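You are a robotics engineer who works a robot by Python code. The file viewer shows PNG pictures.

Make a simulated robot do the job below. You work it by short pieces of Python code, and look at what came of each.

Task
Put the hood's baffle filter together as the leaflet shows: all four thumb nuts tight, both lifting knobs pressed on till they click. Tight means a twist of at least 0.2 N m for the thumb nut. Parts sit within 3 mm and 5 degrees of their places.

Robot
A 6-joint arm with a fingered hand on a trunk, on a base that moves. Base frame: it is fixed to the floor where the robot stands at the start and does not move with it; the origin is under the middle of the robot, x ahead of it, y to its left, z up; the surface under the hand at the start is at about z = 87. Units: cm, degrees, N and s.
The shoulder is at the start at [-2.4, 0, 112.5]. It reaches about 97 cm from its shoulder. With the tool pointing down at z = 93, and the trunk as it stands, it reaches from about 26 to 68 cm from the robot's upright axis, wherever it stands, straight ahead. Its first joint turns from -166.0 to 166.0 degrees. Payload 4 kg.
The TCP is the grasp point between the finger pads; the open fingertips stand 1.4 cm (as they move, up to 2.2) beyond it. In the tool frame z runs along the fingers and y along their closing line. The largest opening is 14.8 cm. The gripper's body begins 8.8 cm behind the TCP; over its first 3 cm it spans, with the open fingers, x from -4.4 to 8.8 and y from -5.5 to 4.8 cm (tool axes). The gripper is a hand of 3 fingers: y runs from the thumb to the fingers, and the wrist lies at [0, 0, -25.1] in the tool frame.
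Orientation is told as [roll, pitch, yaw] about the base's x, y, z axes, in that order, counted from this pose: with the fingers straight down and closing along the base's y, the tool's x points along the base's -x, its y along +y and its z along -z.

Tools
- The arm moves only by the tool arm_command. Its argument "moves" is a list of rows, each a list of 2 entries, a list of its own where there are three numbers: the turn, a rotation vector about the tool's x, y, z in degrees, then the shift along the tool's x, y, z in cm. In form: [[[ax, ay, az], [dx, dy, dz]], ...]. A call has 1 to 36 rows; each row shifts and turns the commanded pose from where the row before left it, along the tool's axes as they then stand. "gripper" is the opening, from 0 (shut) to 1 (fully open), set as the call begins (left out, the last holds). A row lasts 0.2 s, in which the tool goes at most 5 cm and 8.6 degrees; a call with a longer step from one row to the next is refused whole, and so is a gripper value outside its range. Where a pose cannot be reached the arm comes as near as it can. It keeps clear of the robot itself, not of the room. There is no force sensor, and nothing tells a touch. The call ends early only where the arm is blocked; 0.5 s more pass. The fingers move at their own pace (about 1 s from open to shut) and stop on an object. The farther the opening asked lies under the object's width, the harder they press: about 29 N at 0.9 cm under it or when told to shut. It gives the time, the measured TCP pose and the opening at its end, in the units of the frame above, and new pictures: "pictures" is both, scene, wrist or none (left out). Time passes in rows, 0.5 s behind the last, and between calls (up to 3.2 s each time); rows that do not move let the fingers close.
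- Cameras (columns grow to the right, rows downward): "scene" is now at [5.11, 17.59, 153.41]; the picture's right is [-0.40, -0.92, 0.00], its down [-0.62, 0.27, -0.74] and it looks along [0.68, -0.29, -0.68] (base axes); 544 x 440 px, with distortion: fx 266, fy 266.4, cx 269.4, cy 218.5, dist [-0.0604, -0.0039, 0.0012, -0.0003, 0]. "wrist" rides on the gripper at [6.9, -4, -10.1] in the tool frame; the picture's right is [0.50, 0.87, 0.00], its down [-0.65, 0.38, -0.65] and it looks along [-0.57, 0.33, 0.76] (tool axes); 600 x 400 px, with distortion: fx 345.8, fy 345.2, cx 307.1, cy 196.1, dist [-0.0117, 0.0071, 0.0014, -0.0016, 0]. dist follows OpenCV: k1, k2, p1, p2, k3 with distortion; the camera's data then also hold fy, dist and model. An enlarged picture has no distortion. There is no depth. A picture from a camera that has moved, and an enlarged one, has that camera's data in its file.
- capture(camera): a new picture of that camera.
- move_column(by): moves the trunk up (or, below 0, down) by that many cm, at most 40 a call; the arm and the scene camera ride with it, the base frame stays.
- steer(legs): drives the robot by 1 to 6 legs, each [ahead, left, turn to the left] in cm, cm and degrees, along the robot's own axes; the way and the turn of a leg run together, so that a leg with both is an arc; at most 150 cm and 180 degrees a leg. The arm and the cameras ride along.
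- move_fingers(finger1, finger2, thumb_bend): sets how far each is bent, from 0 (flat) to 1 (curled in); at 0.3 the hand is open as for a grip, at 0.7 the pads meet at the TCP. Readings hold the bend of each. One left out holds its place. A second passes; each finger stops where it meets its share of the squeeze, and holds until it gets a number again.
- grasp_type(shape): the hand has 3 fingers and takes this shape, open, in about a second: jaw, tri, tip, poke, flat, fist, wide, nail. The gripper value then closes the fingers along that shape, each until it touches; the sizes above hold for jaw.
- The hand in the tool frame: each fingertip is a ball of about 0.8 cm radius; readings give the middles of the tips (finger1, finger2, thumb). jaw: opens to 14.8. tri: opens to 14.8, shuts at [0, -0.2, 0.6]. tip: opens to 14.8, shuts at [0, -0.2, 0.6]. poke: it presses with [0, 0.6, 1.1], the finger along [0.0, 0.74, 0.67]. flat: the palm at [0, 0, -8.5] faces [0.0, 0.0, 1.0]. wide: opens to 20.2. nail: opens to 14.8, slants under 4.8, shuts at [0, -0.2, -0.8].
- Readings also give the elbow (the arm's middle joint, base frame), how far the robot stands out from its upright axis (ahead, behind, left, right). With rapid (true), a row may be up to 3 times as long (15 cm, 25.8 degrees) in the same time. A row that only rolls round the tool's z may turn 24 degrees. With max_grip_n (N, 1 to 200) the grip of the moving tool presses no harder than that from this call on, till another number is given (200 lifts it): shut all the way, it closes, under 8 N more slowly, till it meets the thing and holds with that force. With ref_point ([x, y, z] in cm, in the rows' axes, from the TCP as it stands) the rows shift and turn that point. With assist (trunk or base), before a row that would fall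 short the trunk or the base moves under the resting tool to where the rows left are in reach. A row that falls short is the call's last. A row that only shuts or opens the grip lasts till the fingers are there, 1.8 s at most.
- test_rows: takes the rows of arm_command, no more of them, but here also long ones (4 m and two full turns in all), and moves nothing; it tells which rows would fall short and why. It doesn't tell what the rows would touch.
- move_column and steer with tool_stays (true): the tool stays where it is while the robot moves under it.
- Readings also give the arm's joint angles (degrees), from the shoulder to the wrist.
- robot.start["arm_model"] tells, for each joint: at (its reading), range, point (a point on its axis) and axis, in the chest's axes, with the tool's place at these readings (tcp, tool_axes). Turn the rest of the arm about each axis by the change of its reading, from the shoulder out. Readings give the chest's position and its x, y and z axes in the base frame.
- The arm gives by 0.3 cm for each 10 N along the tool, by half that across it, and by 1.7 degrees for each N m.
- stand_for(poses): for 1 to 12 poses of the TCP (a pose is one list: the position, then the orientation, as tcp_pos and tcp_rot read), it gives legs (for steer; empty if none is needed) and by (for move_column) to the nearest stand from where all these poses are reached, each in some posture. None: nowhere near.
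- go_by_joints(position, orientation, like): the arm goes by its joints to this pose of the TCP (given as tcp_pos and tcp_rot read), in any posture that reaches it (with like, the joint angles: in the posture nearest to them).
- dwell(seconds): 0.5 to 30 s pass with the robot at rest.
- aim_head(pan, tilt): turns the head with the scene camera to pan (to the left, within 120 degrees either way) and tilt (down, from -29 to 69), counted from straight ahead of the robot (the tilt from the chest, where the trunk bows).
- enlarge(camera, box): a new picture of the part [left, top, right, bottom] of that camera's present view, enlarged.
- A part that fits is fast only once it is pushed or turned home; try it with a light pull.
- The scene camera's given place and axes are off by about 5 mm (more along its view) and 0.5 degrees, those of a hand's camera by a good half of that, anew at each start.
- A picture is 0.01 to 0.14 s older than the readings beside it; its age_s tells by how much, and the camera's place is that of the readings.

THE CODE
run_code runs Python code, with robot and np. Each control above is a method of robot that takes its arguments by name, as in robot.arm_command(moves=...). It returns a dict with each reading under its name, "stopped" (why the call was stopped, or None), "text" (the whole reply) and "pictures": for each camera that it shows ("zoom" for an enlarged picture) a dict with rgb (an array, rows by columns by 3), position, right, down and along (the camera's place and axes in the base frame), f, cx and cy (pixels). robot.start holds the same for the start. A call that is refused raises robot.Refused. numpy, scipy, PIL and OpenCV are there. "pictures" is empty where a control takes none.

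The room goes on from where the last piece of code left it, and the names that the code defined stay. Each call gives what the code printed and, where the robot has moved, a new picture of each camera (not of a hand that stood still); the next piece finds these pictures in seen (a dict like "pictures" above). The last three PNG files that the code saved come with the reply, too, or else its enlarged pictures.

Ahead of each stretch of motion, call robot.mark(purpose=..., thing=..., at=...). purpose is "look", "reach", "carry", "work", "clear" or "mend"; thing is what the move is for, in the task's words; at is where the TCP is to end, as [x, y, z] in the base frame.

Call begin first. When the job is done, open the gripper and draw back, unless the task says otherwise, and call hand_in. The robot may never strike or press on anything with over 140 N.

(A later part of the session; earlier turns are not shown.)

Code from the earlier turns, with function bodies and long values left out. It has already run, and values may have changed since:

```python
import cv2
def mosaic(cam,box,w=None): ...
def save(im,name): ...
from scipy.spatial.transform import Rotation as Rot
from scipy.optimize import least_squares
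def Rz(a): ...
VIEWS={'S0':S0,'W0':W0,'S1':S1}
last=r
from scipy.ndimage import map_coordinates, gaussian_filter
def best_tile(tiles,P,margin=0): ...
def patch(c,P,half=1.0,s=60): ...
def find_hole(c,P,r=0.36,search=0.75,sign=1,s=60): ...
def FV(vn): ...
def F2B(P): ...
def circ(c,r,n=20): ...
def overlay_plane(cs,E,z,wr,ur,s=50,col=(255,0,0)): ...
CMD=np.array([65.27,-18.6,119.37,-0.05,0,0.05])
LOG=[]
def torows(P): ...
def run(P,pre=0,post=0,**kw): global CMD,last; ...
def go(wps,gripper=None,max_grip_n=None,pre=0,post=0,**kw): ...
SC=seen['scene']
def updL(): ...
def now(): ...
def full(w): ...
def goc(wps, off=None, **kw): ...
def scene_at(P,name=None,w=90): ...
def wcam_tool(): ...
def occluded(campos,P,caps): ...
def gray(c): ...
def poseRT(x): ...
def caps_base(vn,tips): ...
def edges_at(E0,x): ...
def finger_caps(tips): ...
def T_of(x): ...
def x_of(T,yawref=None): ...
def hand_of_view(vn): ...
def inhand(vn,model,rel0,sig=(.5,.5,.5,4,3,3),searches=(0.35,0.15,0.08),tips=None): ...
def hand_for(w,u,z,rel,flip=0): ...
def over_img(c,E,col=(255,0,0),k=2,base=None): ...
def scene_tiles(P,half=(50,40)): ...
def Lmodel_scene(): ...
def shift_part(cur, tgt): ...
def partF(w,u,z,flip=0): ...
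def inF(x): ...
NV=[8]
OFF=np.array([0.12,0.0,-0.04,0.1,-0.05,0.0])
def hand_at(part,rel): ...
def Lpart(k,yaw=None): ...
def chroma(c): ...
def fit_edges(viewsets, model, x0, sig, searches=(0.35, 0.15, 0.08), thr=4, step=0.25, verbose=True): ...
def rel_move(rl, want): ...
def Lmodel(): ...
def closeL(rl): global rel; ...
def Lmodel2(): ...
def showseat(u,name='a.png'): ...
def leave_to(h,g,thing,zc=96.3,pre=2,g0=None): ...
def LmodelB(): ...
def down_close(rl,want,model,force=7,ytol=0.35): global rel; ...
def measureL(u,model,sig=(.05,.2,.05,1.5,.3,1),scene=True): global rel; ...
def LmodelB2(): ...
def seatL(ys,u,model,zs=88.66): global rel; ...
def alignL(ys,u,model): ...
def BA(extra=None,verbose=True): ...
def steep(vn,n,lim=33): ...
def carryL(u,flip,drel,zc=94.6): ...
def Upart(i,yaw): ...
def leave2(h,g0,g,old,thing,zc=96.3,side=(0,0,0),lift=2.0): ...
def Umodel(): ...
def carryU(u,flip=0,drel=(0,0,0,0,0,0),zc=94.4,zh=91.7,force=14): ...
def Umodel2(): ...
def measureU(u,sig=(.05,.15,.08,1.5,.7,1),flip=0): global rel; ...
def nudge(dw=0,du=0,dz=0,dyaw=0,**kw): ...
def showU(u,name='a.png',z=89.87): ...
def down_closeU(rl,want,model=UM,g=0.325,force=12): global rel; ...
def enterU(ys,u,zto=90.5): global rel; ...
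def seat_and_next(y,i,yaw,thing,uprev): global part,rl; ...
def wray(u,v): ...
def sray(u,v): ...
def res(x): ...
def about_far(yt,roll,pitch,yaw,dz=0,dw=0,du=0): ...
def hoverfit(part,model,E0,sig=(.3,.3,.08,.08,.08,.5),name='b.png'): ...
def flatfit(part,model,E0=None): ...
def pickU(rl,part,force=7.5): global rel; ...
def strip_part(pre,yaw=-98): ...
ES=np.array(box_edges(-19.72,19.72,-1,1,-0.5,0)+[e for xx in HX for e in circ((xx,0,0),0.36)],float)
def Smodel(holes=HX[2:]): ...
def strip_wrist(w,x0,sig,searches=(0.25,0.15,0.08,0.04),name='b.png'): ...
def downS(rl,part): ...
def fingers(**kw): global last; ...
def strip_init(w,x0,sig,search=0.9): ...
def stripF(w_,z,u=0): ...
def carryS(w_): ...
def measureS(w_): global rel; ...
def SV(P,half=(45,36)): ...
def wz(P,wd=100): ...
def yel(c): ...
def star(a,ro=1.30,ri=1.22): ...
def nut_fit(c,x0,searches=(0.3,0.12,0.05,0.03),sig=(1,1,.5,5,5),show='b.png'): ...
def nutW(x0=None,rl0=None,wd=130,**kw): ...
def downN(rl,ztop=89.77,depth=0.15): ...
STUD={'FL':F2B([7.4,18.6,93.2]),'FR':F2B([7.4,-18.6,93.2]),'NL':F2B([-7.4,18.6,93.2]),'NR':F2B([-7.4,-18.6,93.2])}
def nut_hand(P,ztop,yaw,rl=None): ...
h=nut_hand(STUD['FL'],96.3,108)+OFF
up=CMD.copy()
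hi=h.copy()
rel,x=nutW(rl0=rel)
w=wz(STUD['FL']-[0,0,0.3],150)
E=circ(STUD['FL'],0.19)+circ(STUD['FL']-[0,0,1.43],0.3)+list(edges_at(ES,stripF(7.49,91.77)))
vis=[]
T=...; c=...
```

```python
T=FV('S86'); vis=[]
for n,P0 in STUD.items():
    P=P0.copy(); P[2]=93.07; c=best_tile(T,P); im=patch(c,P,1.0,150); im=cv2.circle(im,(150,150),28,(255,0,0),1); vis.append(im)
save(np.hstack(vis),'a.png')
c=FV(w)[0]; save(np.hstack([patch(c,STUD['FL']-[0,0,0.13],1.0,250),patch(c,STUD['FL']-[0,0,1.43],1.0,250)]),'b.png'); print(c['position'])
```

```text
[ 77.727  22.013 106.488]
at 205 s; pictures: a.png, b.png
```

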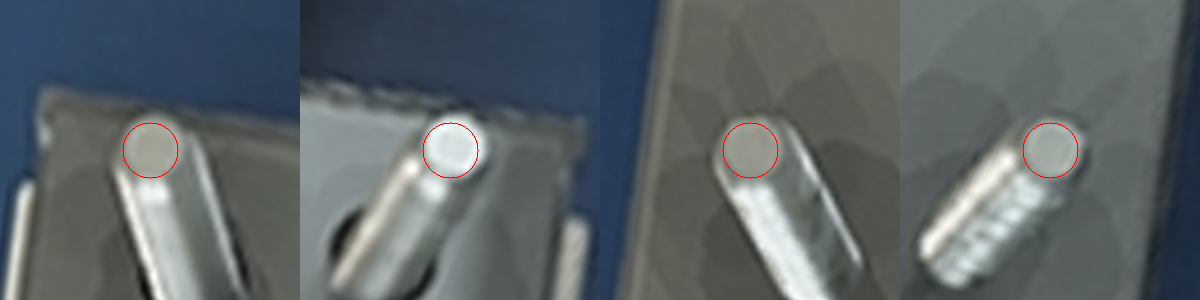

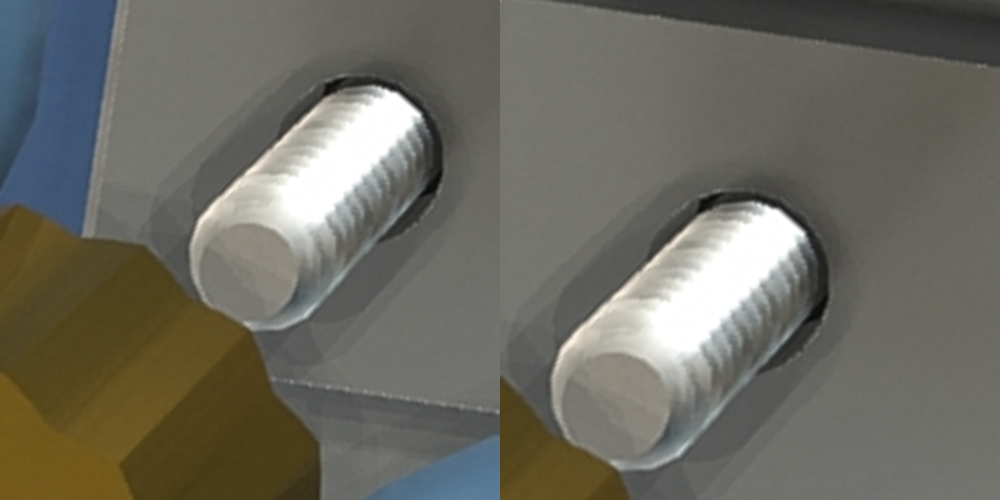

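```python
for k in STUD: STUD[k][2]=93.07
def disc(c,P,r,search,s=150):
    # circle of known radius by edge strength (any polarity)
    half=search+r+0.15; im=patch(c,P,half,s); g=gaussian_filter(im.astype(float).mean(2),1.2); gy,gx=np.gradient(g); a=np.linspace(0,2*np.pi,60,endpoint=False)
    def sc(cx,cy):
        yy=cy[...,None]+r*s*np.sin(a); xx=cx[...,None]+r*s*np.cos(a); GX=map_coordinates(gx,[yy,xx],order=1);GY=map_coordinates(gy,[yy,xx],order=1)
        rad=np.abs(GX*np.cos(a)+GY*np.sin(a)); tan=np.abs(-GX*np.sin(a)+GY*np.cos(a)); return np.sqrt(np.clip(rad-tan,0,None)).mean(-1)
    o=np.arange(-search*s,search*s+1,1.)+half*s; X,Y=np.meshgrid(o,o); S_=sc(X,Y); j=np.unravel_index(S_.argmax(),S_.shape); cx,cy=X[j],Y[j]
    v=im.copy(); cv2.circle(v,(int(cx*16),int(cy*16)),int(r*s*16),(255,0,0),1,cv2.LINE_AA,4)
    return np.array([P[0]+half-cy/s,P[1]+half-cx/s,P[2]]),S_.max(),v
def offN(n,tip=True,scene=True):
    global rel
    rel,x=nutW(rl0=rel); S=STUD[n]; res=[]; vis=[]
    if tip:
        w=wz(S-[0,0,0.3],100); c=FV(w)[0]; Q,s_,v=disc(c,S,0.2,0.35); vis.append(v); d=Q-c['position']; d/=np.linalg.norm(d); p=c['position']
        print(' stud tip in wrist view',(Q-S).round(2),round(s_,2)); res.append(lambda D,p=p,d=d:np.cross(S-D-p,d)/0.02)
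    if scene:
        T=SV(x[:3]); c=best_tile(T,x[:3]); Q,R,s_,e,v=find_hole(c,x[:3],r=0.33,search=0.35); vis.append(v); ok=s_>12 and e<0.02 and abs(R-0.33)<0.04
        print(' nut hole in scene view',(Q-x[:3]).round(2),round(R,3),round(s_),round(e,3),ok)
        if ok: d=Q-c['position']; d/=np.linalg.norm(d); p=c['position']; res.append(lambda D,p=p,d=d:np.cross(x[:3]+D-p,d)/0.03)
    D=least_squares(lambda D:np.r_[np.concatenate([f(D) for f in res]+[np.zeros(0)]),D/0.1],np.zeros(3)).x
    if vis: save(np.hstack([cv2.resize(v,(300,300)) for v in vis]),'a.png')
    xt=x.copy(); xt[:3]+=D; bot=(T_of(xt)@[0,0,-1.4,1])[:3]
    print(' D',D.round(2),'nut top-stud',(xt[:3]-S).round(2),'bottom-stud',(bot-S).round(2),'tilt',Rot.from_euler('xyz',xt[3:],degrees=True).as_matrix()[:2,2].round(4)*57.3); return xt,bot-S
xt,e=offN('FL')
```

```text
nut [ 72.02  27.6   96.19   0.17  -0.86 151.61] rel [-0.02 -0.1  -0.01  0.69 -0.63 43.5 ] inliers 165 /240
 stud tip in wrist view [-0.09  0.02  0.  ] 2.39
 nut hole in scene view [ 0.08 -0.03  0.  ] 0.329 56 0.004 True
 D [ 0.08 -0.02 -0.01] nut top-stud [-0.17  0.09  3.11] bottom-stud [-0.19  0.1   1.71] tilt [ 0.842 -0.258]
at 205 s; pictures: b.png, a.png
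```

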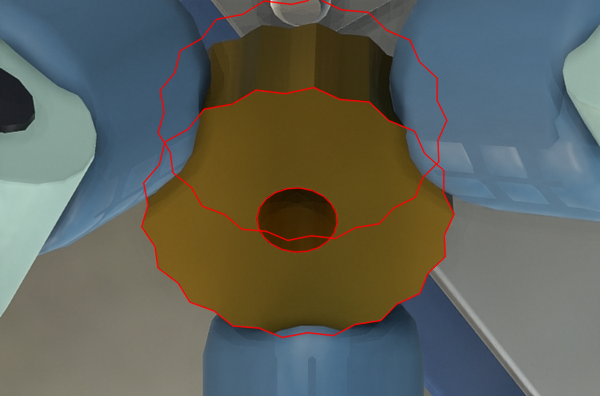

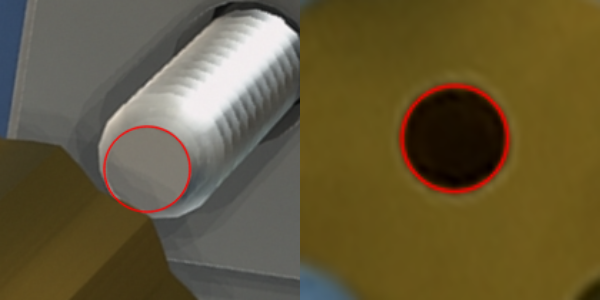

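```python
tgt=np.r_[STUD['FL']+[0,0,1.4+0.2],0,0,xt[5]]
h=shift_part(xt,tgt); print(h-CMD); m=h.copy(); m[2]=CMD[2]-0.6
go([m,h],vmax=0.5,v0=0.4,v1=0.2,rad=0.2)
xt,e=offN('FL',tip=False)
w=wz(STUD['FL']-[0,0,0.8],120); c=FV(w)[0]; D=xt[:3]-x_of(T_of(hand_of_view(w))@T_of(rel))[:3]
save(over_img(c,circ(STUD['FL']-D-[0,0,1.3],0.364),k=2),'c.png')
```

```text
[ 0.173 -0.092 -1.508 -0.719  0.506 -0.   ]
t 206.7 cmd [ 72.5   27.4   94.75  -1.04   0.18 108.  ] err [-0.15 -0.17 -0.1  -0.06  0.02  0.2 ] grip 2.02 bend [0.65, 0.65, 0.64] tips [[1.53, 0.79, 0.66], [-1.63, 0.96, 0.57], [0.03, -1.83, 0.59]] q [-32.9, 36.8, 0.0, 83.2, -5.8, 52.8, -162.0] 
nut [ 72.27  27.52  94.7    0.19   0.36 132.53] rel [-0.04 -0.13 -0.01  1.09 -0.41 24.3 ] inliers 171 /240
 nut hole in scene view [ 0.12 -0.08  0.  ] 0.332 54 0.004 True
 D [ 0.08 -0.09  0.04] nut top-stud [ 0.07 -0.06  1.67] bottom-stud [ 0.07 -0.07  0.27] tilt [-0.103  0.395]
at 207 s; pictures: scene, wrist, b.png, a.png, c.png
```

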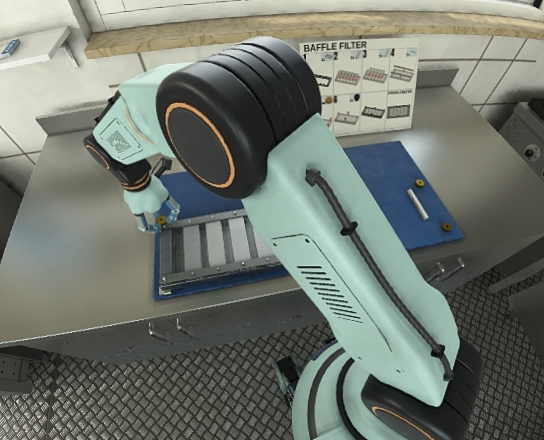

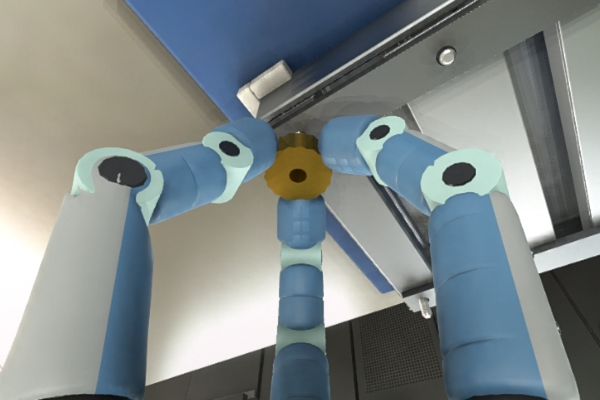

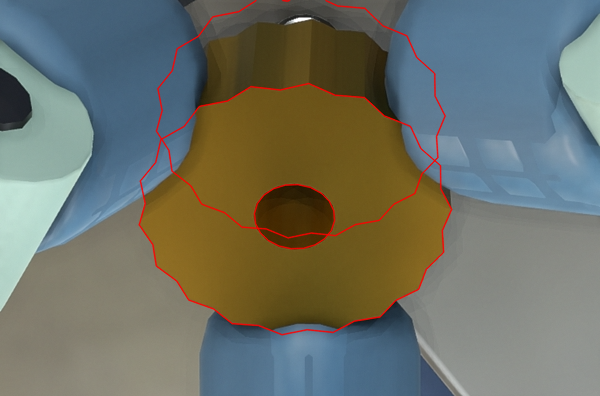

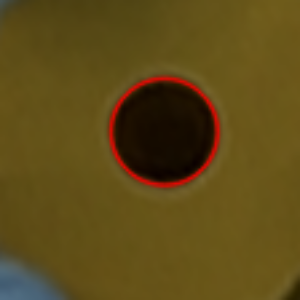

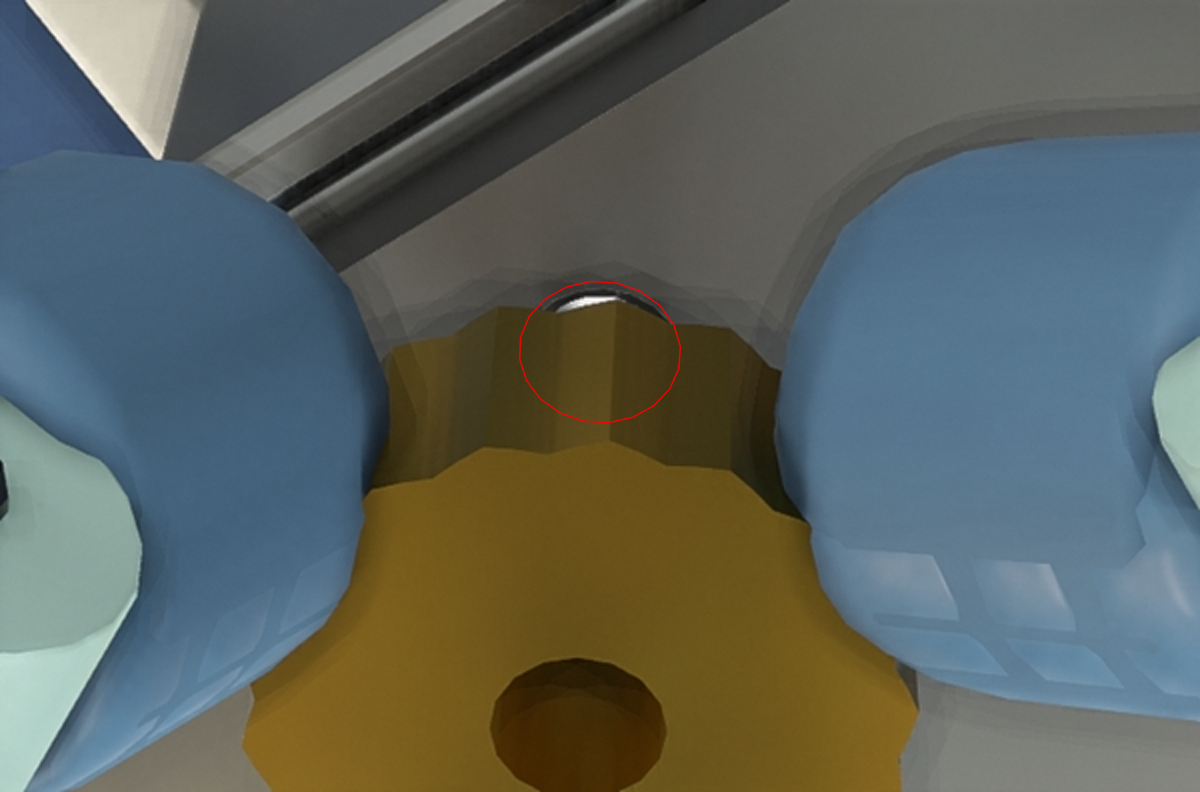

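```python
robot.mark(purpose='work',thing='first thumb nut',at=list(STUD['FL']+[0,0,0.2]))
m=CMD+[-0.07,0.07,-0.17,0,0,0]; h=m+[0,0,-0.45,0,0,0]
go([m,h],vmax=0.17,v0=0.17,v1=0.15,rad=0.05)
def nutZ(n,z0):
    S=STUD[n]; P=np.r_[S[:2],z0]; T=SV(P); c=best_tile(T,P); Q,R,s_,e,v=find_hole(c,P,r=0.33,search=0.5); save(np.hstack([cv2.resize(v,(400,400)),patch(c,P,2.5,80)]),'a.png')
    p=c['position']; d=Q-p; t=((S[:2]-p[:2])@d[:2])/(d[:2]@d[:2]); X=p+d*t
    print(' scene: nut top z',X[2].round(2),'side',(X-S)[:2].round(2),'R',round(R,3),round(s_),round(e,3),'| still to go',(X[2]-93.17).round(2)); return X[2]
xt,e=offN('FL',tip=False); z=nutZ('FL',xt[2])
```

```text
t 207.6 cmd [ 72.43  27.47  94.13  -1.04   0.18 108.  ] err [-0.05 -0.28 -0.13 -0.06  0.02  0.2 ] grip 2.02 bend [0.65, 0.65, 0.64] tips [[1.53, 0.79, 0.66], [-1.63, 0.96, 0.57], [0.03, -1.83, 0.59]] q [-32.9, 37.3, 0.0, 83.4, -5.8, 52.0, -161.9] 
nut [ 72.23  27.55  94.06   0.35   0.2  152.55] rel [-0.04 -0.13 -0.01  0.91 -0.74 44.31] inliers 173 /240
 nut hole in scene view [ 0.11 -0.09  0.  ] 0.329 51 0.002 True
 D [ 0.08 -0.09  0.04] nut top-stud [ 0.03 -0.03  1.03] bottom-stud [ 0.03 -0.04 -0.37] tilt [-0.011  0.401]
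 scene: nut top z 94.1 side [ 0.01 -0.04] R 0.331 50 0.003 | still to go 0.93
at 208 s; pictures: scene, wrist, b.png, a.png
```

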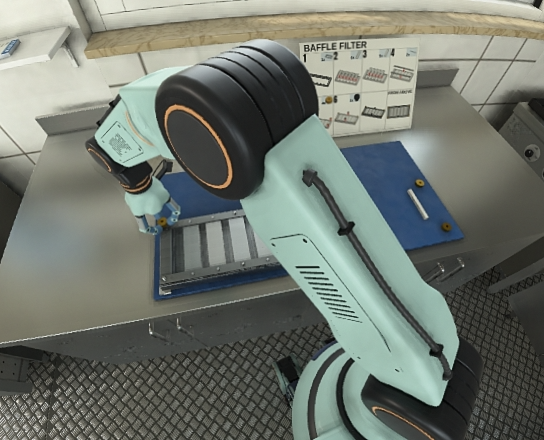

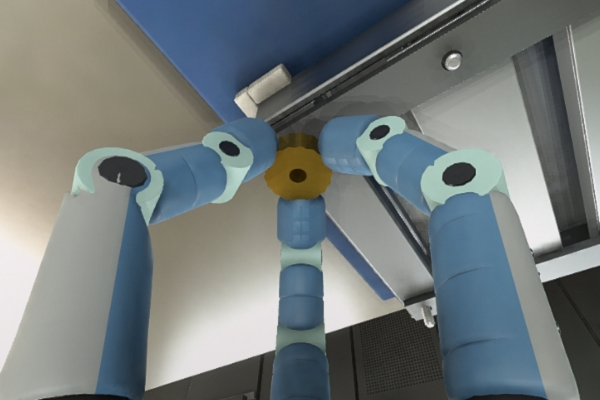

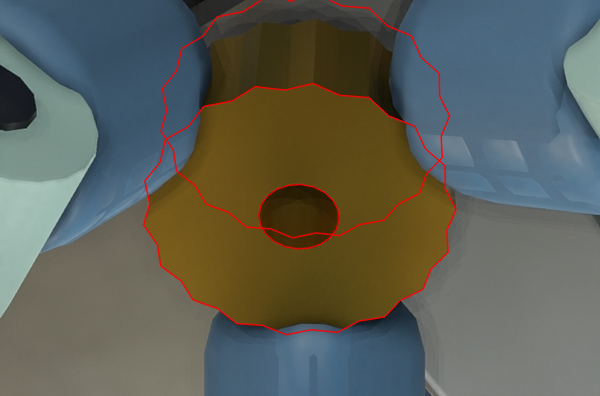

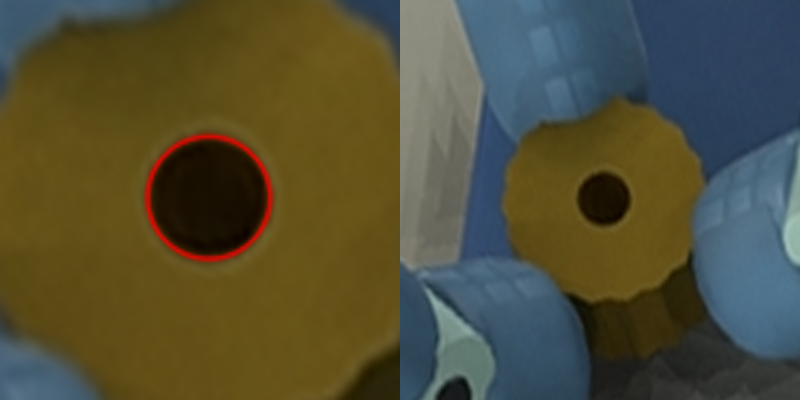

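```python
go([CMD+[-0.02,0.03,-0.35,0,0,0]],vmax=0.17,v0=0.17,v1=0.15)
xt,e=offN('FL',tip=False); z=nutZ('FL',xt[2])
```

```text
t 208.6 cmd [ 72.41  27.5   93.78  -1.04   0.18 108.  ] err [-0.16 -0.13 -0.14 -0.06  0.02  0.2 ] grip 2.02 bend [0.65, 0.65, 0.64] tips [[1.47, 0.73, 0.66], [-1.63, 0.96, 0.57], [-0.01, -1.88, 0.58]] q [-33.0, 37.5, 0.0, 83.7, -5.9, 51.5, -161.8] 
nut [ 72.3   27.52  93.77  -0.2    0.01 212.92] rel [ -0.07  -0.17  -0.03  -0.67  -0.98 104.65] inliers 172 /240
 nut hole in scene view [-0.1  -0.08  0.  ] 0.328 50 0.004 True
 D [-0.05 -0.06 -0.05] nut top-stud [-0.02 -0.04  0.65] bottom-stud [-0.03 -0.03 -0.75] tilt [ 0.097 -0.172]
 scene: nut top z 93.66 side [ 0.01 -0.03] R 0.331 50 0.005 | still to go 0.49
at 209 s; pictures: scene, wrist, b.png, a.png
```

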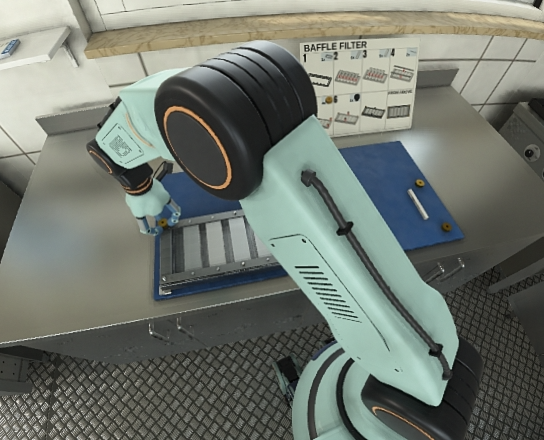

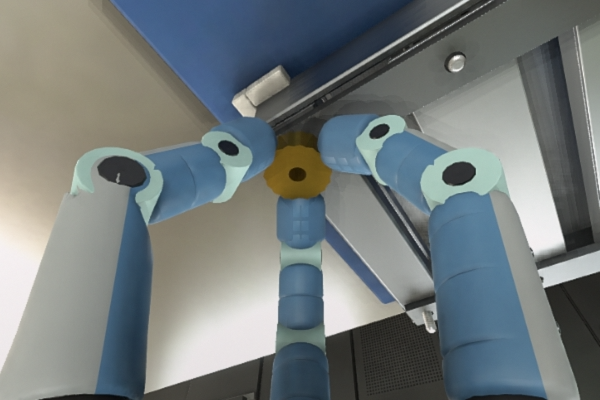

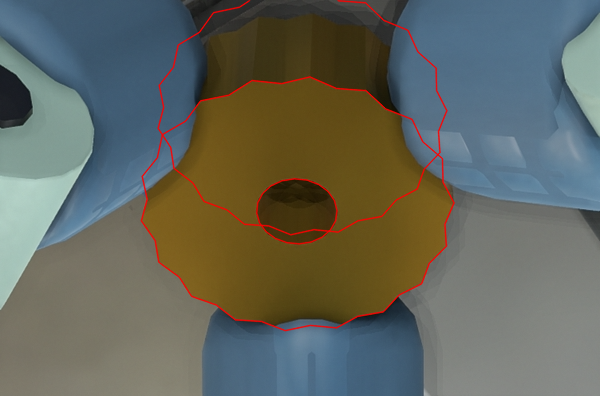

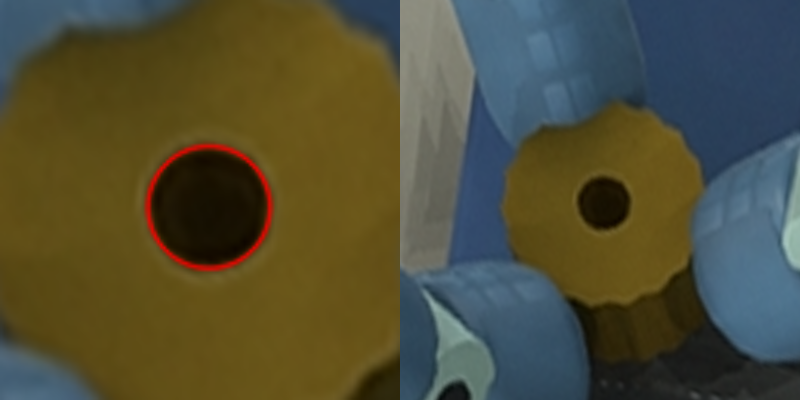

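```python
go([CMD+[0,0,-0.25,0,0,0]],vmax=0.15,v0=0.15,v1=0.15)
xt,e=offN('FL',tip=False); z=nutZ('FL',xt[2])
```

```text
t 209.5 cmd [ 72.41  27.5   93.53  -1.04   0.18 108.  ] err [-0.01 -0.16  0.05 -0.06  0.02  0.2 ] grip 2.08 bend [0.65, 0.65, 0.64] tips [[1.51, 0.8, 0.65], [-1.65, 0.93, 0.49], [-0.03, -1.8, 0.59]] q [-33.0, 37.8, 0.0, 83.5, -5.9, 51.5, -161.8] 
nut [  72.31   27.51   93.77   -0.2     0.04 -147.08] rel [ -0.08  -0.12   0.02  -0.68  -0.99 104.64] inliers 176 /240
 nut hole in scene view [-0.11 -0.07  0.  ] 0.328 52 0.004 True
 D [-0.06 -0.05 -0.05] nut top-stud [-0.03 -0.03  0.65] bottom-stud [-0.03 -0.03 -0.75] tilt [ 0.08  -0.189]
 scene: nut top z 93.65 side [ 0.01 -0.03] R 0.331 53 0.004 | still to go 0.48
at 209 s; pictures: scene, wrist, b.png, a.png
```

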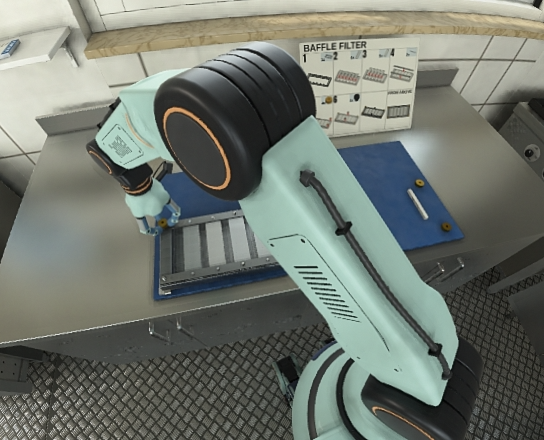

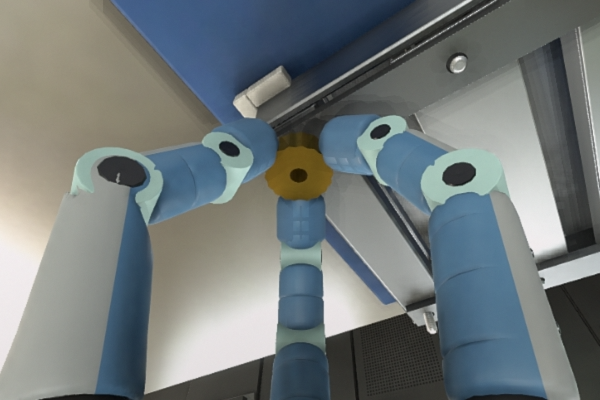

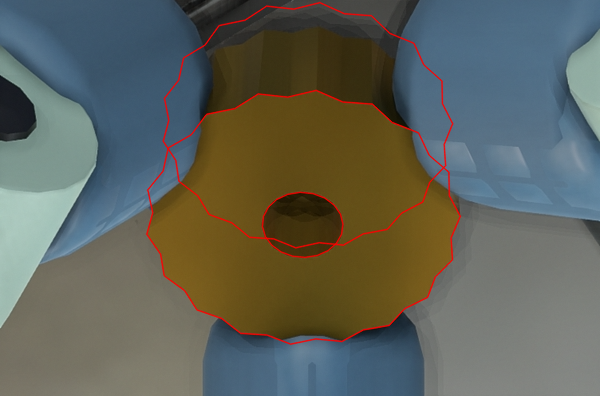

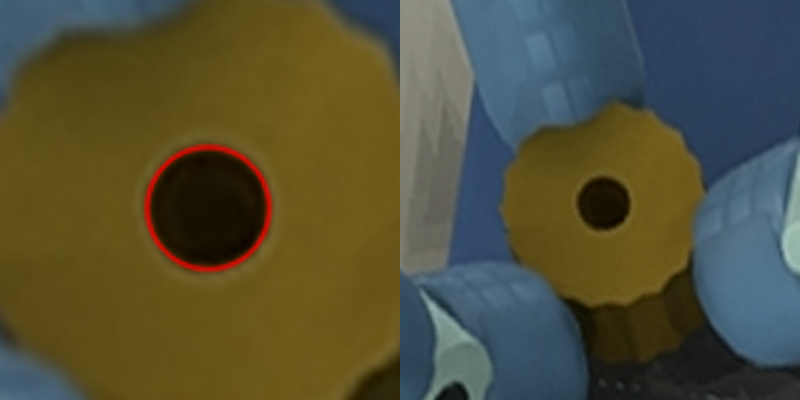

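```python
def steps(tot,vmax=22.,first=(8,16),end=(16,8)):
    a=abs(tot); f=list(first); e=list(end)
    while sum(f)+sum(e)>a and (f or e):
        if f and (not e or f[-1]>=e[0]): f.pop()
        else: e.pop(0)
    m=a-sum(f)-sum(e); n=int(np.ceil(m/vmax)); s=np.array(f+[m/n]*n+e if n else f+e,float)
    return np.sign(tot)*np.cumsum(s)
def spin(ctr,ecc,tot,z1,tilt=(0.0,0.0),blend=90.,pre=0,post=0,vmax=22.,first=(8,16),end=(16,8),**kw):
    # turn about the vertical through ctr (command frame); ecc = nut centre in the hand frame
    ys=np.r_[0,steps(tot,vmax,first,end)]; P=[]; p0=np.asarray(ctr[:2])-(Rz(CMD[5])@np.r_[ecc[:2],0])[:2]; d0=CMD[:2]-p0
    n0=Rot.from_euler('xyz',CMD[3:],degrees=True).as_matrix()[:,2]; n1=np.array([np.radians(tilt[0]),np.radians(tilt[1]),1.])
    for y in ys:
        b=1-min(1,abs(y)/min(blend,abs(tot))); yaw=CMD[5]+y; n=n0*b+n1*(1-b); n/=np.linalg.norm(n); q=Rz(yaw).T@n
        # extrinsic xyz: R=Rz Ry Rx ; z axis in the yawed frame = (sin p cos r, -sin r, ..)
        ro=-np.degrees(np.arcsin(q[1])); pi=np.degrees(np.arctan2(q[0],q[2]))
        P.append(np.r_[np.asarray(ctr[:2])-(Rz(yaw)@np.r_[ecc[:2],0])[:2]+d0*b,CMD[2]+(z1-CMD[2])*y/tot,ro,pi,yaw])
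    P=np.array(P); assert np.abs(P[0]-CMD).max()<1e-3,(P[0],CMD)
    return P
print(Rot.from_euler('xyz',CMD[3:],degrees=True).as_matrix()[:,2]*57.3, Rot.from_euler('xyz',last['tcp_rot'],degrees=True).as_matrix()[:,2]*57.3)
P=spin(STUD['FL'][:2]+[0.17,0.03],[-0.05,-0.09],-328,CMD[2]-0.05); print(P.round(2))
print(robot.test_rows(moves=torows(P))['text'])
```

```text
[-1.042 -0.15  57.29 ] [-1.107 -0.154 57.289]
[[  72.41   27.5    93.53   -1.04    0.18  108.  ]
 [  72.41   27.52   93.52   -0.96    0.03  100.  ]
 [  72.41   27.55   93.52   -0.75   -0.19   84.  ]
 [  72.42   27.59   93.52   -0.42   -0.3    62.46]
 [  72.44   27.61   93.52   -0.15   -0.23   40.92]
 [  72.47   27.62   93.51   -0.     -0.02   19.39]
 [  72.5    27.61   93.51   -0.      0.     -2.15]
 [  72.53   27.58   93.51   -0.      0.    -23.69]
 [  72.55   27.55   93.5    -0.      0.    -45.23]
 [  72.55   27.51   93.5    -0.      0.    -66.77]
 [  72.54   27.48   93.5    -0.      0.    -88.31]
 [  72.52   27.44   93.49   -0.      0.   -109.84]
 [  72.48   27.43   93.49   -0.      0.   -131.38]
 [  72.44   27.42   93.49   -0.      0.   -152.92]
 [  72.41   27.43   93.48   -0.      0.   -174.46]
 [  72.38   27.45   93.48   -0.      0.   -196.  ]
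 [  72.36   27.47   93.48   -0.      0.   -212.  ]
 [  72.35   27.49   93.48   -0.      0.   -220.  ]]
every row is in reach
fingertips at the last pose, as now bent (base frame): [[72.9, 25.8, 92.8], [70.4, 27.7, 92.9], [73.4, 28.7, 92.8]]
at 209 s; pictures: scene, wrist
```

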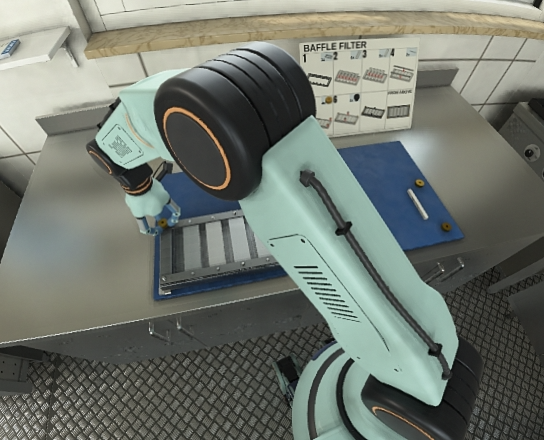

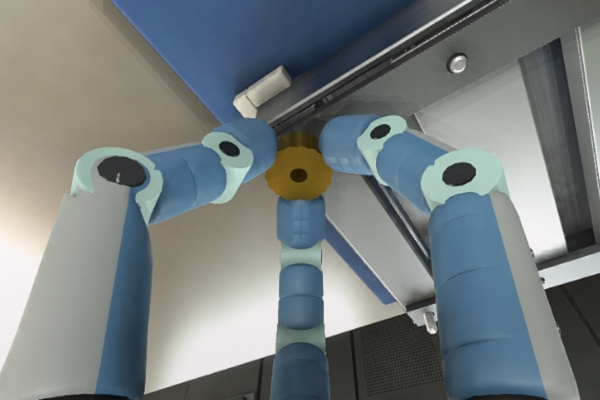

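```python
run(P,rapid=True)
rel,x=nutW(rl0=rel); z=nutZ('FL',93.5)
```

```text
t 213.3 cmd [  72.35   27.49   93.48   -0.      0.   -220.  ] err [ 0.02 -0.14  0.11  0.1   0.2  -0.2 ] grip 2.16 bend [0.65, 0.65, 0.64] tips [[1.51, 0.8, 0.65], [-1.57, 0.8, 0.54], [-0.01, -1.78, 0.47]] q [-32.7, 38.3, 0.0, 82.5, -5.4, 52.9, 165.9] 
nut [  72.34   27.52   93.71   -0.04    0.02 -235.49] rel [ -0.08  -0.16   0.07  -0.02  -0.2  -15.43] inliers 173 /240
 scene: nut top z 93.56 side [ 0.01 -0.02] R 0.332 64 0.004 | still to go 0.39
at 213 s; pictures: scene, wrist, b.png, a.png
```

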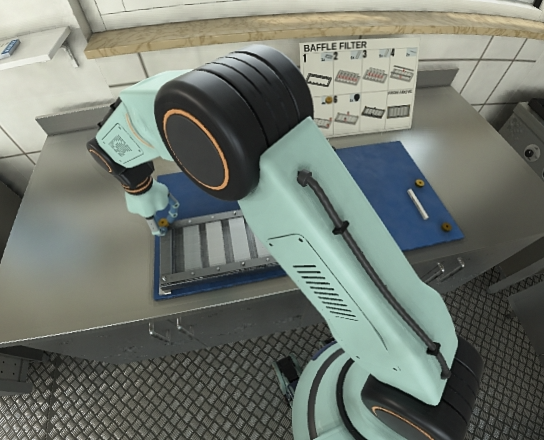

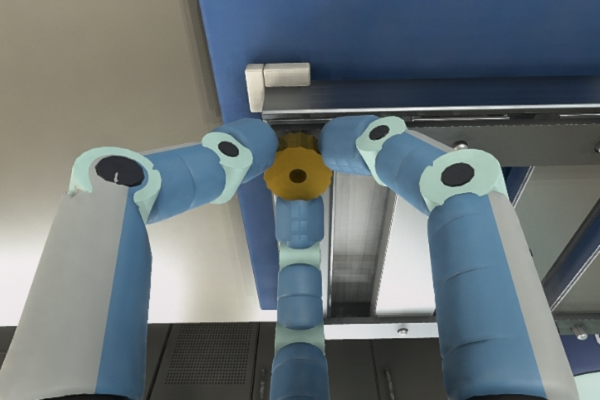

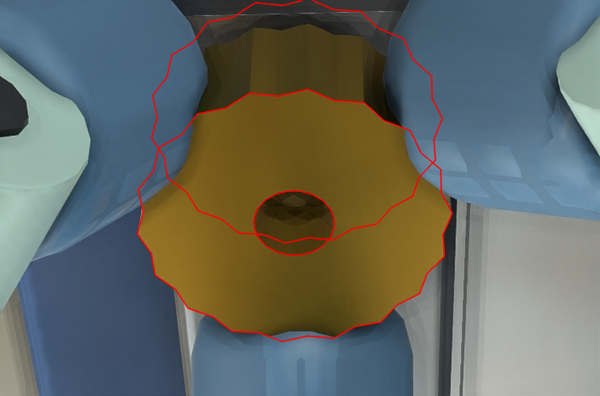

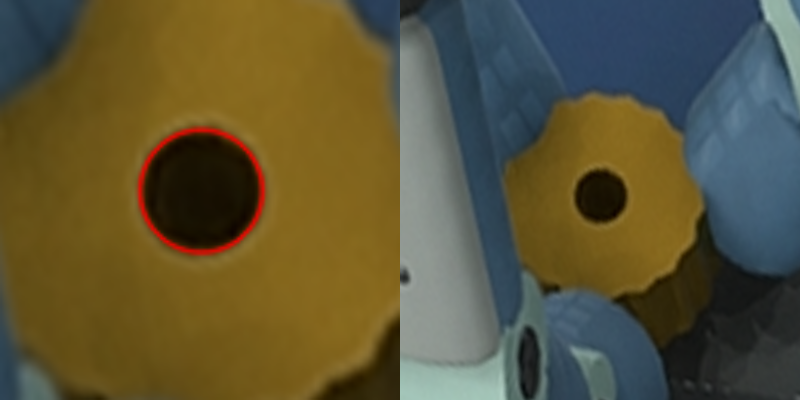

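```python
def stroke(n,ztop,yaw0,tot=-328,grip=12,off=(0.2,0.03),ecc=(-0.03,-0.07),**kw):
    ctr=STUD[n][:2]+off
    run(spin(ctr,ecc,yaw0-CMD[5],ztop+0.18,vmax=24,first=(12,),end=(12,)),pre=1,gripper=0.25,rapid=True)
    run(spin(ctr,ecc,tot,ztop+0.18+tot/3600,**kw),pre=1,gripper=0.0,max_grip_n=grip,rapid=True)
def checkN(n,z0):
    global rel
    rel,x=nutW(rl0=np.r_[rel[:5],0]); sp=(x[5]+10)%20-10; print(' nut spin mod 20',round(sp,2),' in hand',round((rel[5]+10)%20-10,2)); return sp,nutZ(n,z0)
print('before',(-235.49+10)%20-10,'expected after',(-235.49-328+10)%20-10)
stroke('FL',93.56,108); sp,z=checkN('FL',93.47)
```

```text
before 4.509999999999991 expected after -3.490000000000009
t 217.5 cmd [ 72.4   27.53  93.74  -0.     0.   108.  ] err [-0.02 -0.19 -0.09 -0.1   0.2   0.1 ] grip 3.78 bend [0.6, 0.6, 0.6] tips [[2.31, 1.38, 0.56], [-2.31, 1.19, 0.47], [0.03, -2.54, 0.51]] q [-32.8, 38.3, 0.0, 82.2, -5.3, 53.3, -162.4] 
t 222.2 cmd [  72.41   27.49   93.65   -0.      0.   -220.  ] err [-0.05 -0.31 -0.12  0.1   0.   -0.3 ] grip 2.16 bend [0.65, 0.65, 0.64] tips [[1.59, 0.8, 0.63], [-1.62, 0.77, 0.58], [0.01, -1.97, 0.63]] q [-32.7, 38.2, 0.0, 82.5, -5.2, 53.0, 166.0] 
nut [ 72.23  27.56  93.5   -0.14  -0.   160.78] rel [-0.05 -0.17 -0.13 -0.08 -0.09 21.11] inliers 153 /240
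 nut spin mod 20 0.78  in hand 1.11
 scene: nut top z 93.48 side [ 0.01 -0.03] R 0.33 59 0.004 | still to go 0.31
at 222 s; pictures: scene, wrist, b.png, a.png
```

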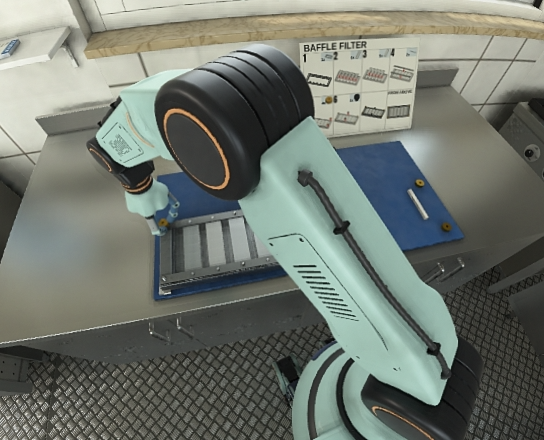

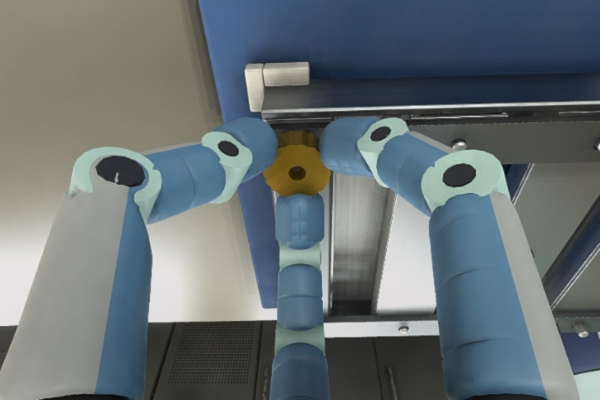

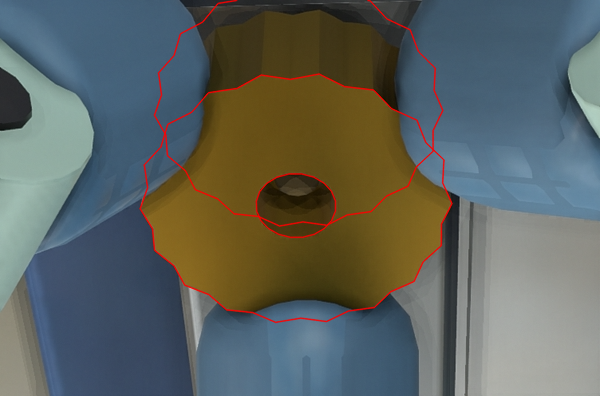

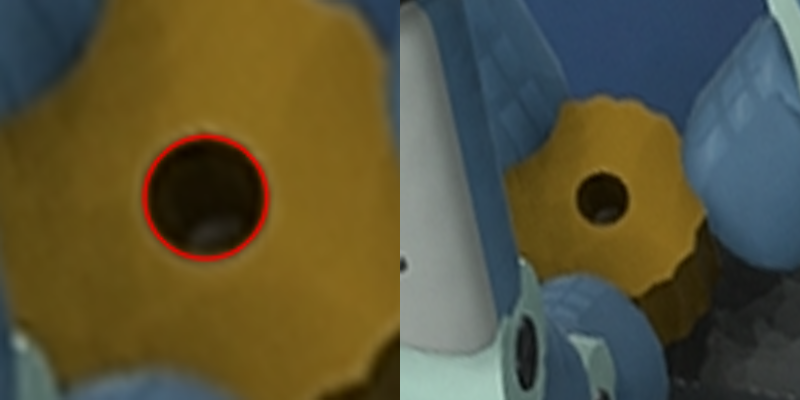

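```python
for k in range(2):
    stroke('FL',z,108,ecc=(-0.04,-0.11),off=(0.18,0.05)); print('expected',(sp-328+10)%20-10); z0=z; sp,z=checkN('FL',z-0.09)
    if z0-z<0.06: break
```

```text
t 226.5 cmd [ 72.34  27.55  93.66  -0.     0.   108.  ] err [-0.21 -0.09 -0.09  0.    0.   -0.2 ] grip 3.72 bend [0.6, 0.6, 0.6] tips [[2.25, 1.33, 0.61], [-2.31, 1.26, 0.48], [-0.09, -2.57, 0.67]] q [-32.9, 38.3, 0.0, 82.4, -5.2, 53.0, -162.0] 
t 230.9 cmd [  72.36   27.48   93.57   -0.      0.   -220.  ] err [-0.19 -0.3  -0.1   0.3  -0.1  -0.4 ] grip 2.27 bend [0.66, 0.66, 0.63] tips [[1.36, 0.92, 0.51], [-1.33, 0.83, 0.61], [-0.03, -1.98, 0.55]] q [-32.7, 38.3, 0.0, 82.5, -5.2, 53.0, 166.1] 
expected -7.215614368158754
nut [72.23 27.5  93.42  0.01  0.03 66.72] rel [ -0.11  -0.29  -0.08   0.06  -0.25 -72.87] inliers 147 /240
 nut spin mod 20 6.72  in hand 7.13
 scene: nut top z 93.38 side [ 0.01 -0.03] R 0.331 53 0.004 | still to go 0.21
t 235.2 cmd [ 72.34  27.55  93.56  -0.     0.   108.  ] err [-0.11 -0.15 -0.2   0.1   0.    0.2 ] grip 3.71 bend [0.6, 0.6, 0.6] tips [[2.32, 1.29, 0.56], [-2.36, 1.31, 0.6], [0.01, -2.69, 0.56]] q [-32.9, 38.4, 0.0, 82.4, -5.1, 53.0, -162.3] 
t 240.2 cmd [  72.36   27.48   93.47   -0.      0.   -220.  ] err [-0.17 -0.21 -0.15  0.1   0.1  -0.2 ] grip 2.05 bend [0.65, 0.66, 0.64] tips [[1.52, 0.97, 0.61], [-1.39, 0.79, 0.61], [0.0, -1.96, 0.63]] q [-32.8, 38.5, 0.0, 82.5, -5.3, 52.7, 166.0] 
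expected -1.2840131200683231
nut [ 72.3   27.44  93.3   -0.01   0.11 142.76] rel [-0.16 -0.17 -0.02 -0.12 -0.12  2.91] inliers 173 /240
 nut spin mod 20 2.76  in hand 2.91
 scene: nut top z 93.29 side [ 0.01 -0.02] R 0.332 44 0.008 | still to go 0.12
at 240 s; pictures: scene, wrist, b.png, a.png
```

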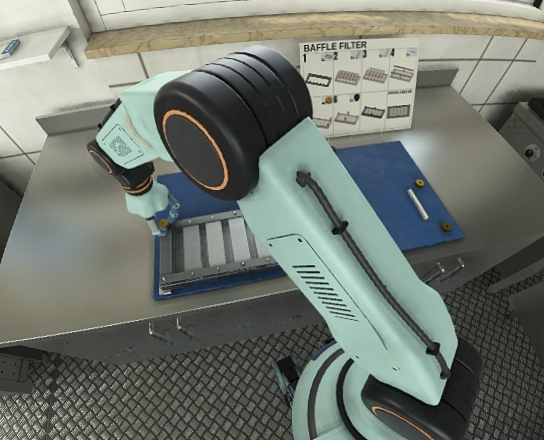

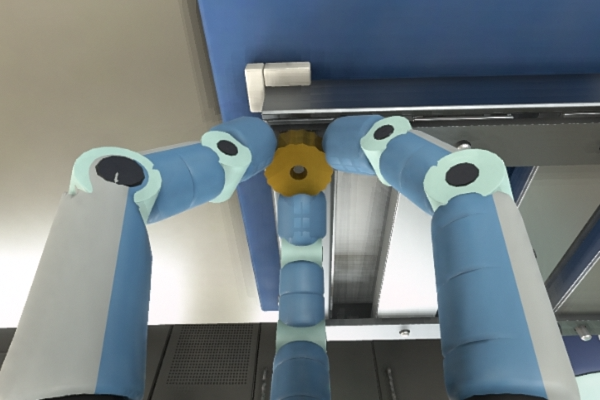

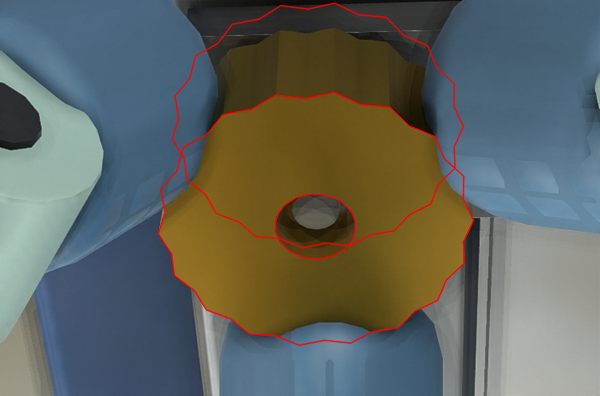

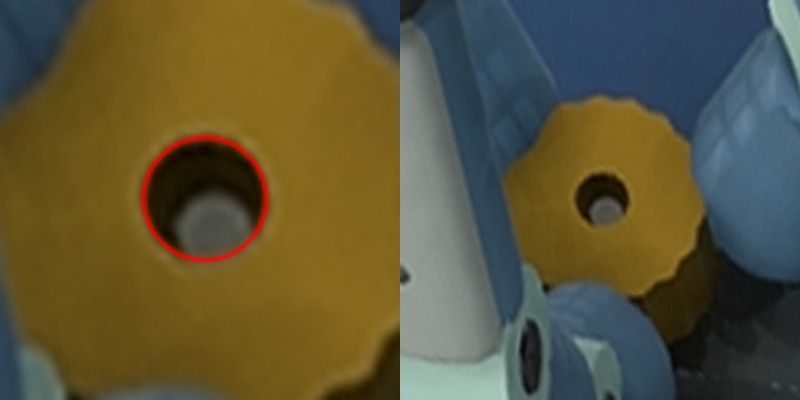

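```python
def tipdepth(x,guess):
    c=FV('W%d'%max(int(k[1:]) for k in VIEWS if k[0]=='W'))[0]; R,t=poseRT(x); P=t-R[:,2]*guess
    Q,s_,v=disc(c,P,0.2,0.1,s=300); p=c['position']; d=Q-p; A=np.c_[d,R[:,2]]; sol=np.linalg.lstsq(A,t-p,rcond=None)[0]; save(v,'c.png')
    print(' stud tip under the nut top',sol[1].round(3),'miss',np.linalg.norm(A@sol-(t-p)).round(3),round(s_,2)); return sol[1]
def checkN(n,z0):
    global rel
    rel,x=nutW(rl0=np.r_[rel[:5],0]); sp=(x[5]+10)%20-10; print(' nut spin mod 20',round(sp,2),' in hand',round((rel[5]+10)%20-10,2),'yaw err',round(now()[5]-CMD[5],2))
    if z0<93.35: tipdepth(x,z0-93.07)
    return sp,nutZ(n,z0)
sp,z=checkN('FL',z)
stroke('FL',z,108,ecc=(-0.04,-0.11),off=(0.2,0.03),grip=30); print('expected',(sp-328+10)%20-10); z0=z; sp,z=checkN('FL',z-0.09)
```

```text
nut [ 72.3   27.44  93.3    0.02   0.08 162.72] rel [-0.16 -0.17 -0.02 -0.16 -0.1  22.88] inliers 174 /240
 nut spin mod 20 2.72  in hand 2.88 yaw err -0.15
 stud tip under the nut top 0.231 miss 0.001 1.95
 scene: nut top z 93.29 side [ 0.01 -0.02] R 0.333 44 0.007 | still to go 0.12
t 244.6 cmd [ 72.36  27.53  93.47  -0.     0.   108.  ] err [-0.21  0.06 -0.07  0.1  -0.2   0.  ] grip 3.78 bend [0.6, 0.6, 0.6] tips [[2.32, 1.44, 0.57], [-2.38, 1.44, 0.6], [-0.01, -2.73, 0.62]] q [-32.8, 38.6, 0.0, 82.3, -4.9, 52.9, -162.2] 
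t 249.3 cmd [  72.38   27.46   93.38   -0.      0.   -220.  ] err [-0.1   0.53 -0.32 -0.2   0.   -0.6 ] grip 0.01 bend [0.75, 0.8, 0.7] tips [[0.73, -1.3, -0.06], [1.3, 0.17, -0.6], [0.02, -0.65, 0.29]] q [-33.1, 38.9, 0.0, 81.8, -5.0, 52.8, 166.4] 
expected -5.276079412969693
nut [ 72.62  28.23  93.32  -2.51  -0.55 -58.09] rel [ -0.21  -0.48   0.03  -2.68  -0.58 162.36] inliers 3 /240
 nut spin mod 20 1.91  in hand 2.36 yaw err -0.45
 stud tip under the nut top -0.045 miss 0.058 0.5
 scene: nut top z 92.75 side [ 0.07 -0.23] R 0.267 19 0.067 | still to go -0.42
at 249 s; pictures: scene, wrist, b.png, c.png, a.png
```

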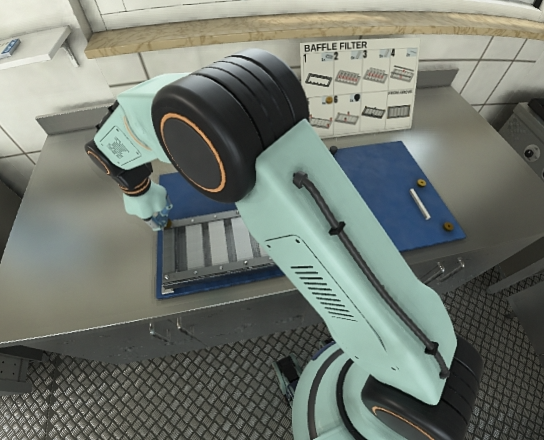

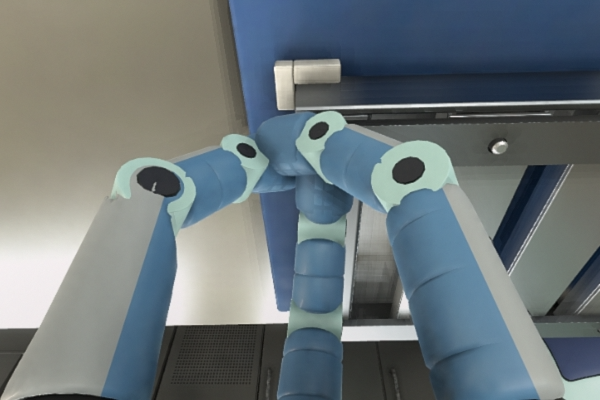

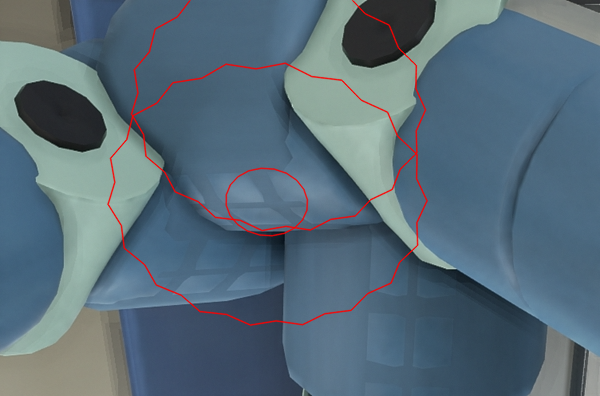

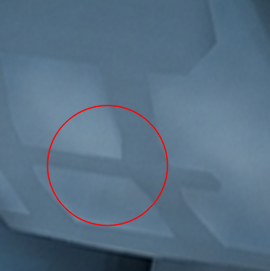

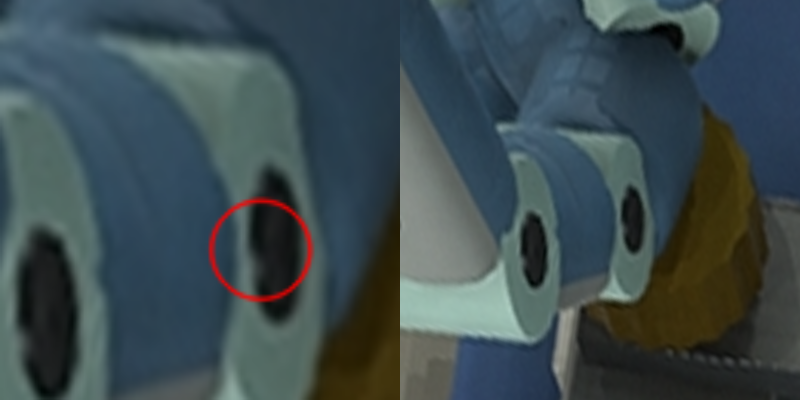

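```python
print(last['text']); print(LOG[-2][1]['text'])
c=robot.capture(camera='scene')['pictures']['scene']; print(c['position'],c['along'],c['right']); c0=VIEWS['S86'][0]; print(SC['position'],SC['along'],SC['right'])
NV[0]+=1; s='S%d'%NV[0]; VIEWS[s]=mosaic('scene',[140,180,335,300]); T=FV(s)
save(overlay_plane(T,edges_at(ES,stripF(-7.43,91.77)),91.77,(-11,13),(-22,24),28),'a.png')
T=SV(STUD['FL']); save(cv2.resize(T[0]['rgb'],None,fx=2,fy=2),'b.png')
```

```text
t: 249.3
tcp_pos: [72.28, 27.99, 93.06]
tcp_rot: [-0.2, 0.0, 139.4]
grip_width: 0.01
shape: jaw
bend: [0.75, 0.8, 0.7]
fingertips: [[0.73, -1.3, -0.06], [1.3, 0.17, -0.6], [0.02, -0.65, 0.29]]
joint angles: [-33.1, 38.9, 0.0, 81.8, -5.0, 52.8, 166.4]
elbow: [47.78, 11.06, 136.1]
joints allow a turn about the tool's z of: [0.0, -330.0]
trunk travel left (down, up): [-27.5, 4.2]
robot x, y, heading: [24.54, -3.86, 0.3]
stands out: [58.2, 27.8, 37.7, 26.0]
chest position: [19.46, -4.02, 113.02]
chest axes: [[0.9912, 0.0013, -0.1322], [-0.0015, 1.0, -0.0016], [0.1322, 0.0017, 0.9912]]
head pan, tilt: [-20.0, 57.1]
t: 244.6
tcp_pos: [72.15, 27.59, 93.4]
tcp_rot: [0.1, -0.2, 108.0]
grip_width: 3.78
shape: jaw
bend: [0.6, 0.6, 0.6]
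fingertips: [[2.32, 1.44, 0.57], [-2.38, 1.44, 0.6], [-0.01, -2.73, 0.62]]
joint angles: [-32.8, 38.6, 0.0, 82.3, -4.9, 52.9, -162.2]
elbow: [48.01, 10.23, 136.31]
joints allow a turn about the tool's z of: [330.0, -10.0]
trunk travel left (down, up): [-27.5, 4.2]
robot x, y, heading: [24.54, -3.86, 0.3]
stands out: [55.7, 27.8, 37.1, 26.0]
chest position: [19.49, -3.97, 112.93]
chest axes: [[0.9912, 0.0015, -0.1323], [-0.0015, 1.0, -0.0001], [0.1323, 0.0003, 0.9912]]
head pan, tilt: [-20.0, 57.1]
[ 28.84  14.76 151.38] [ 0.511 -0.187 -0.839] [-0.341 -0.94   0.002]
[ 28.82  14.54 151.4 ] [ 0.511 -0.185 -0.839] [-0.341 -0.94   0.   ]
at 249 s; pictures: a.png, b.png
```

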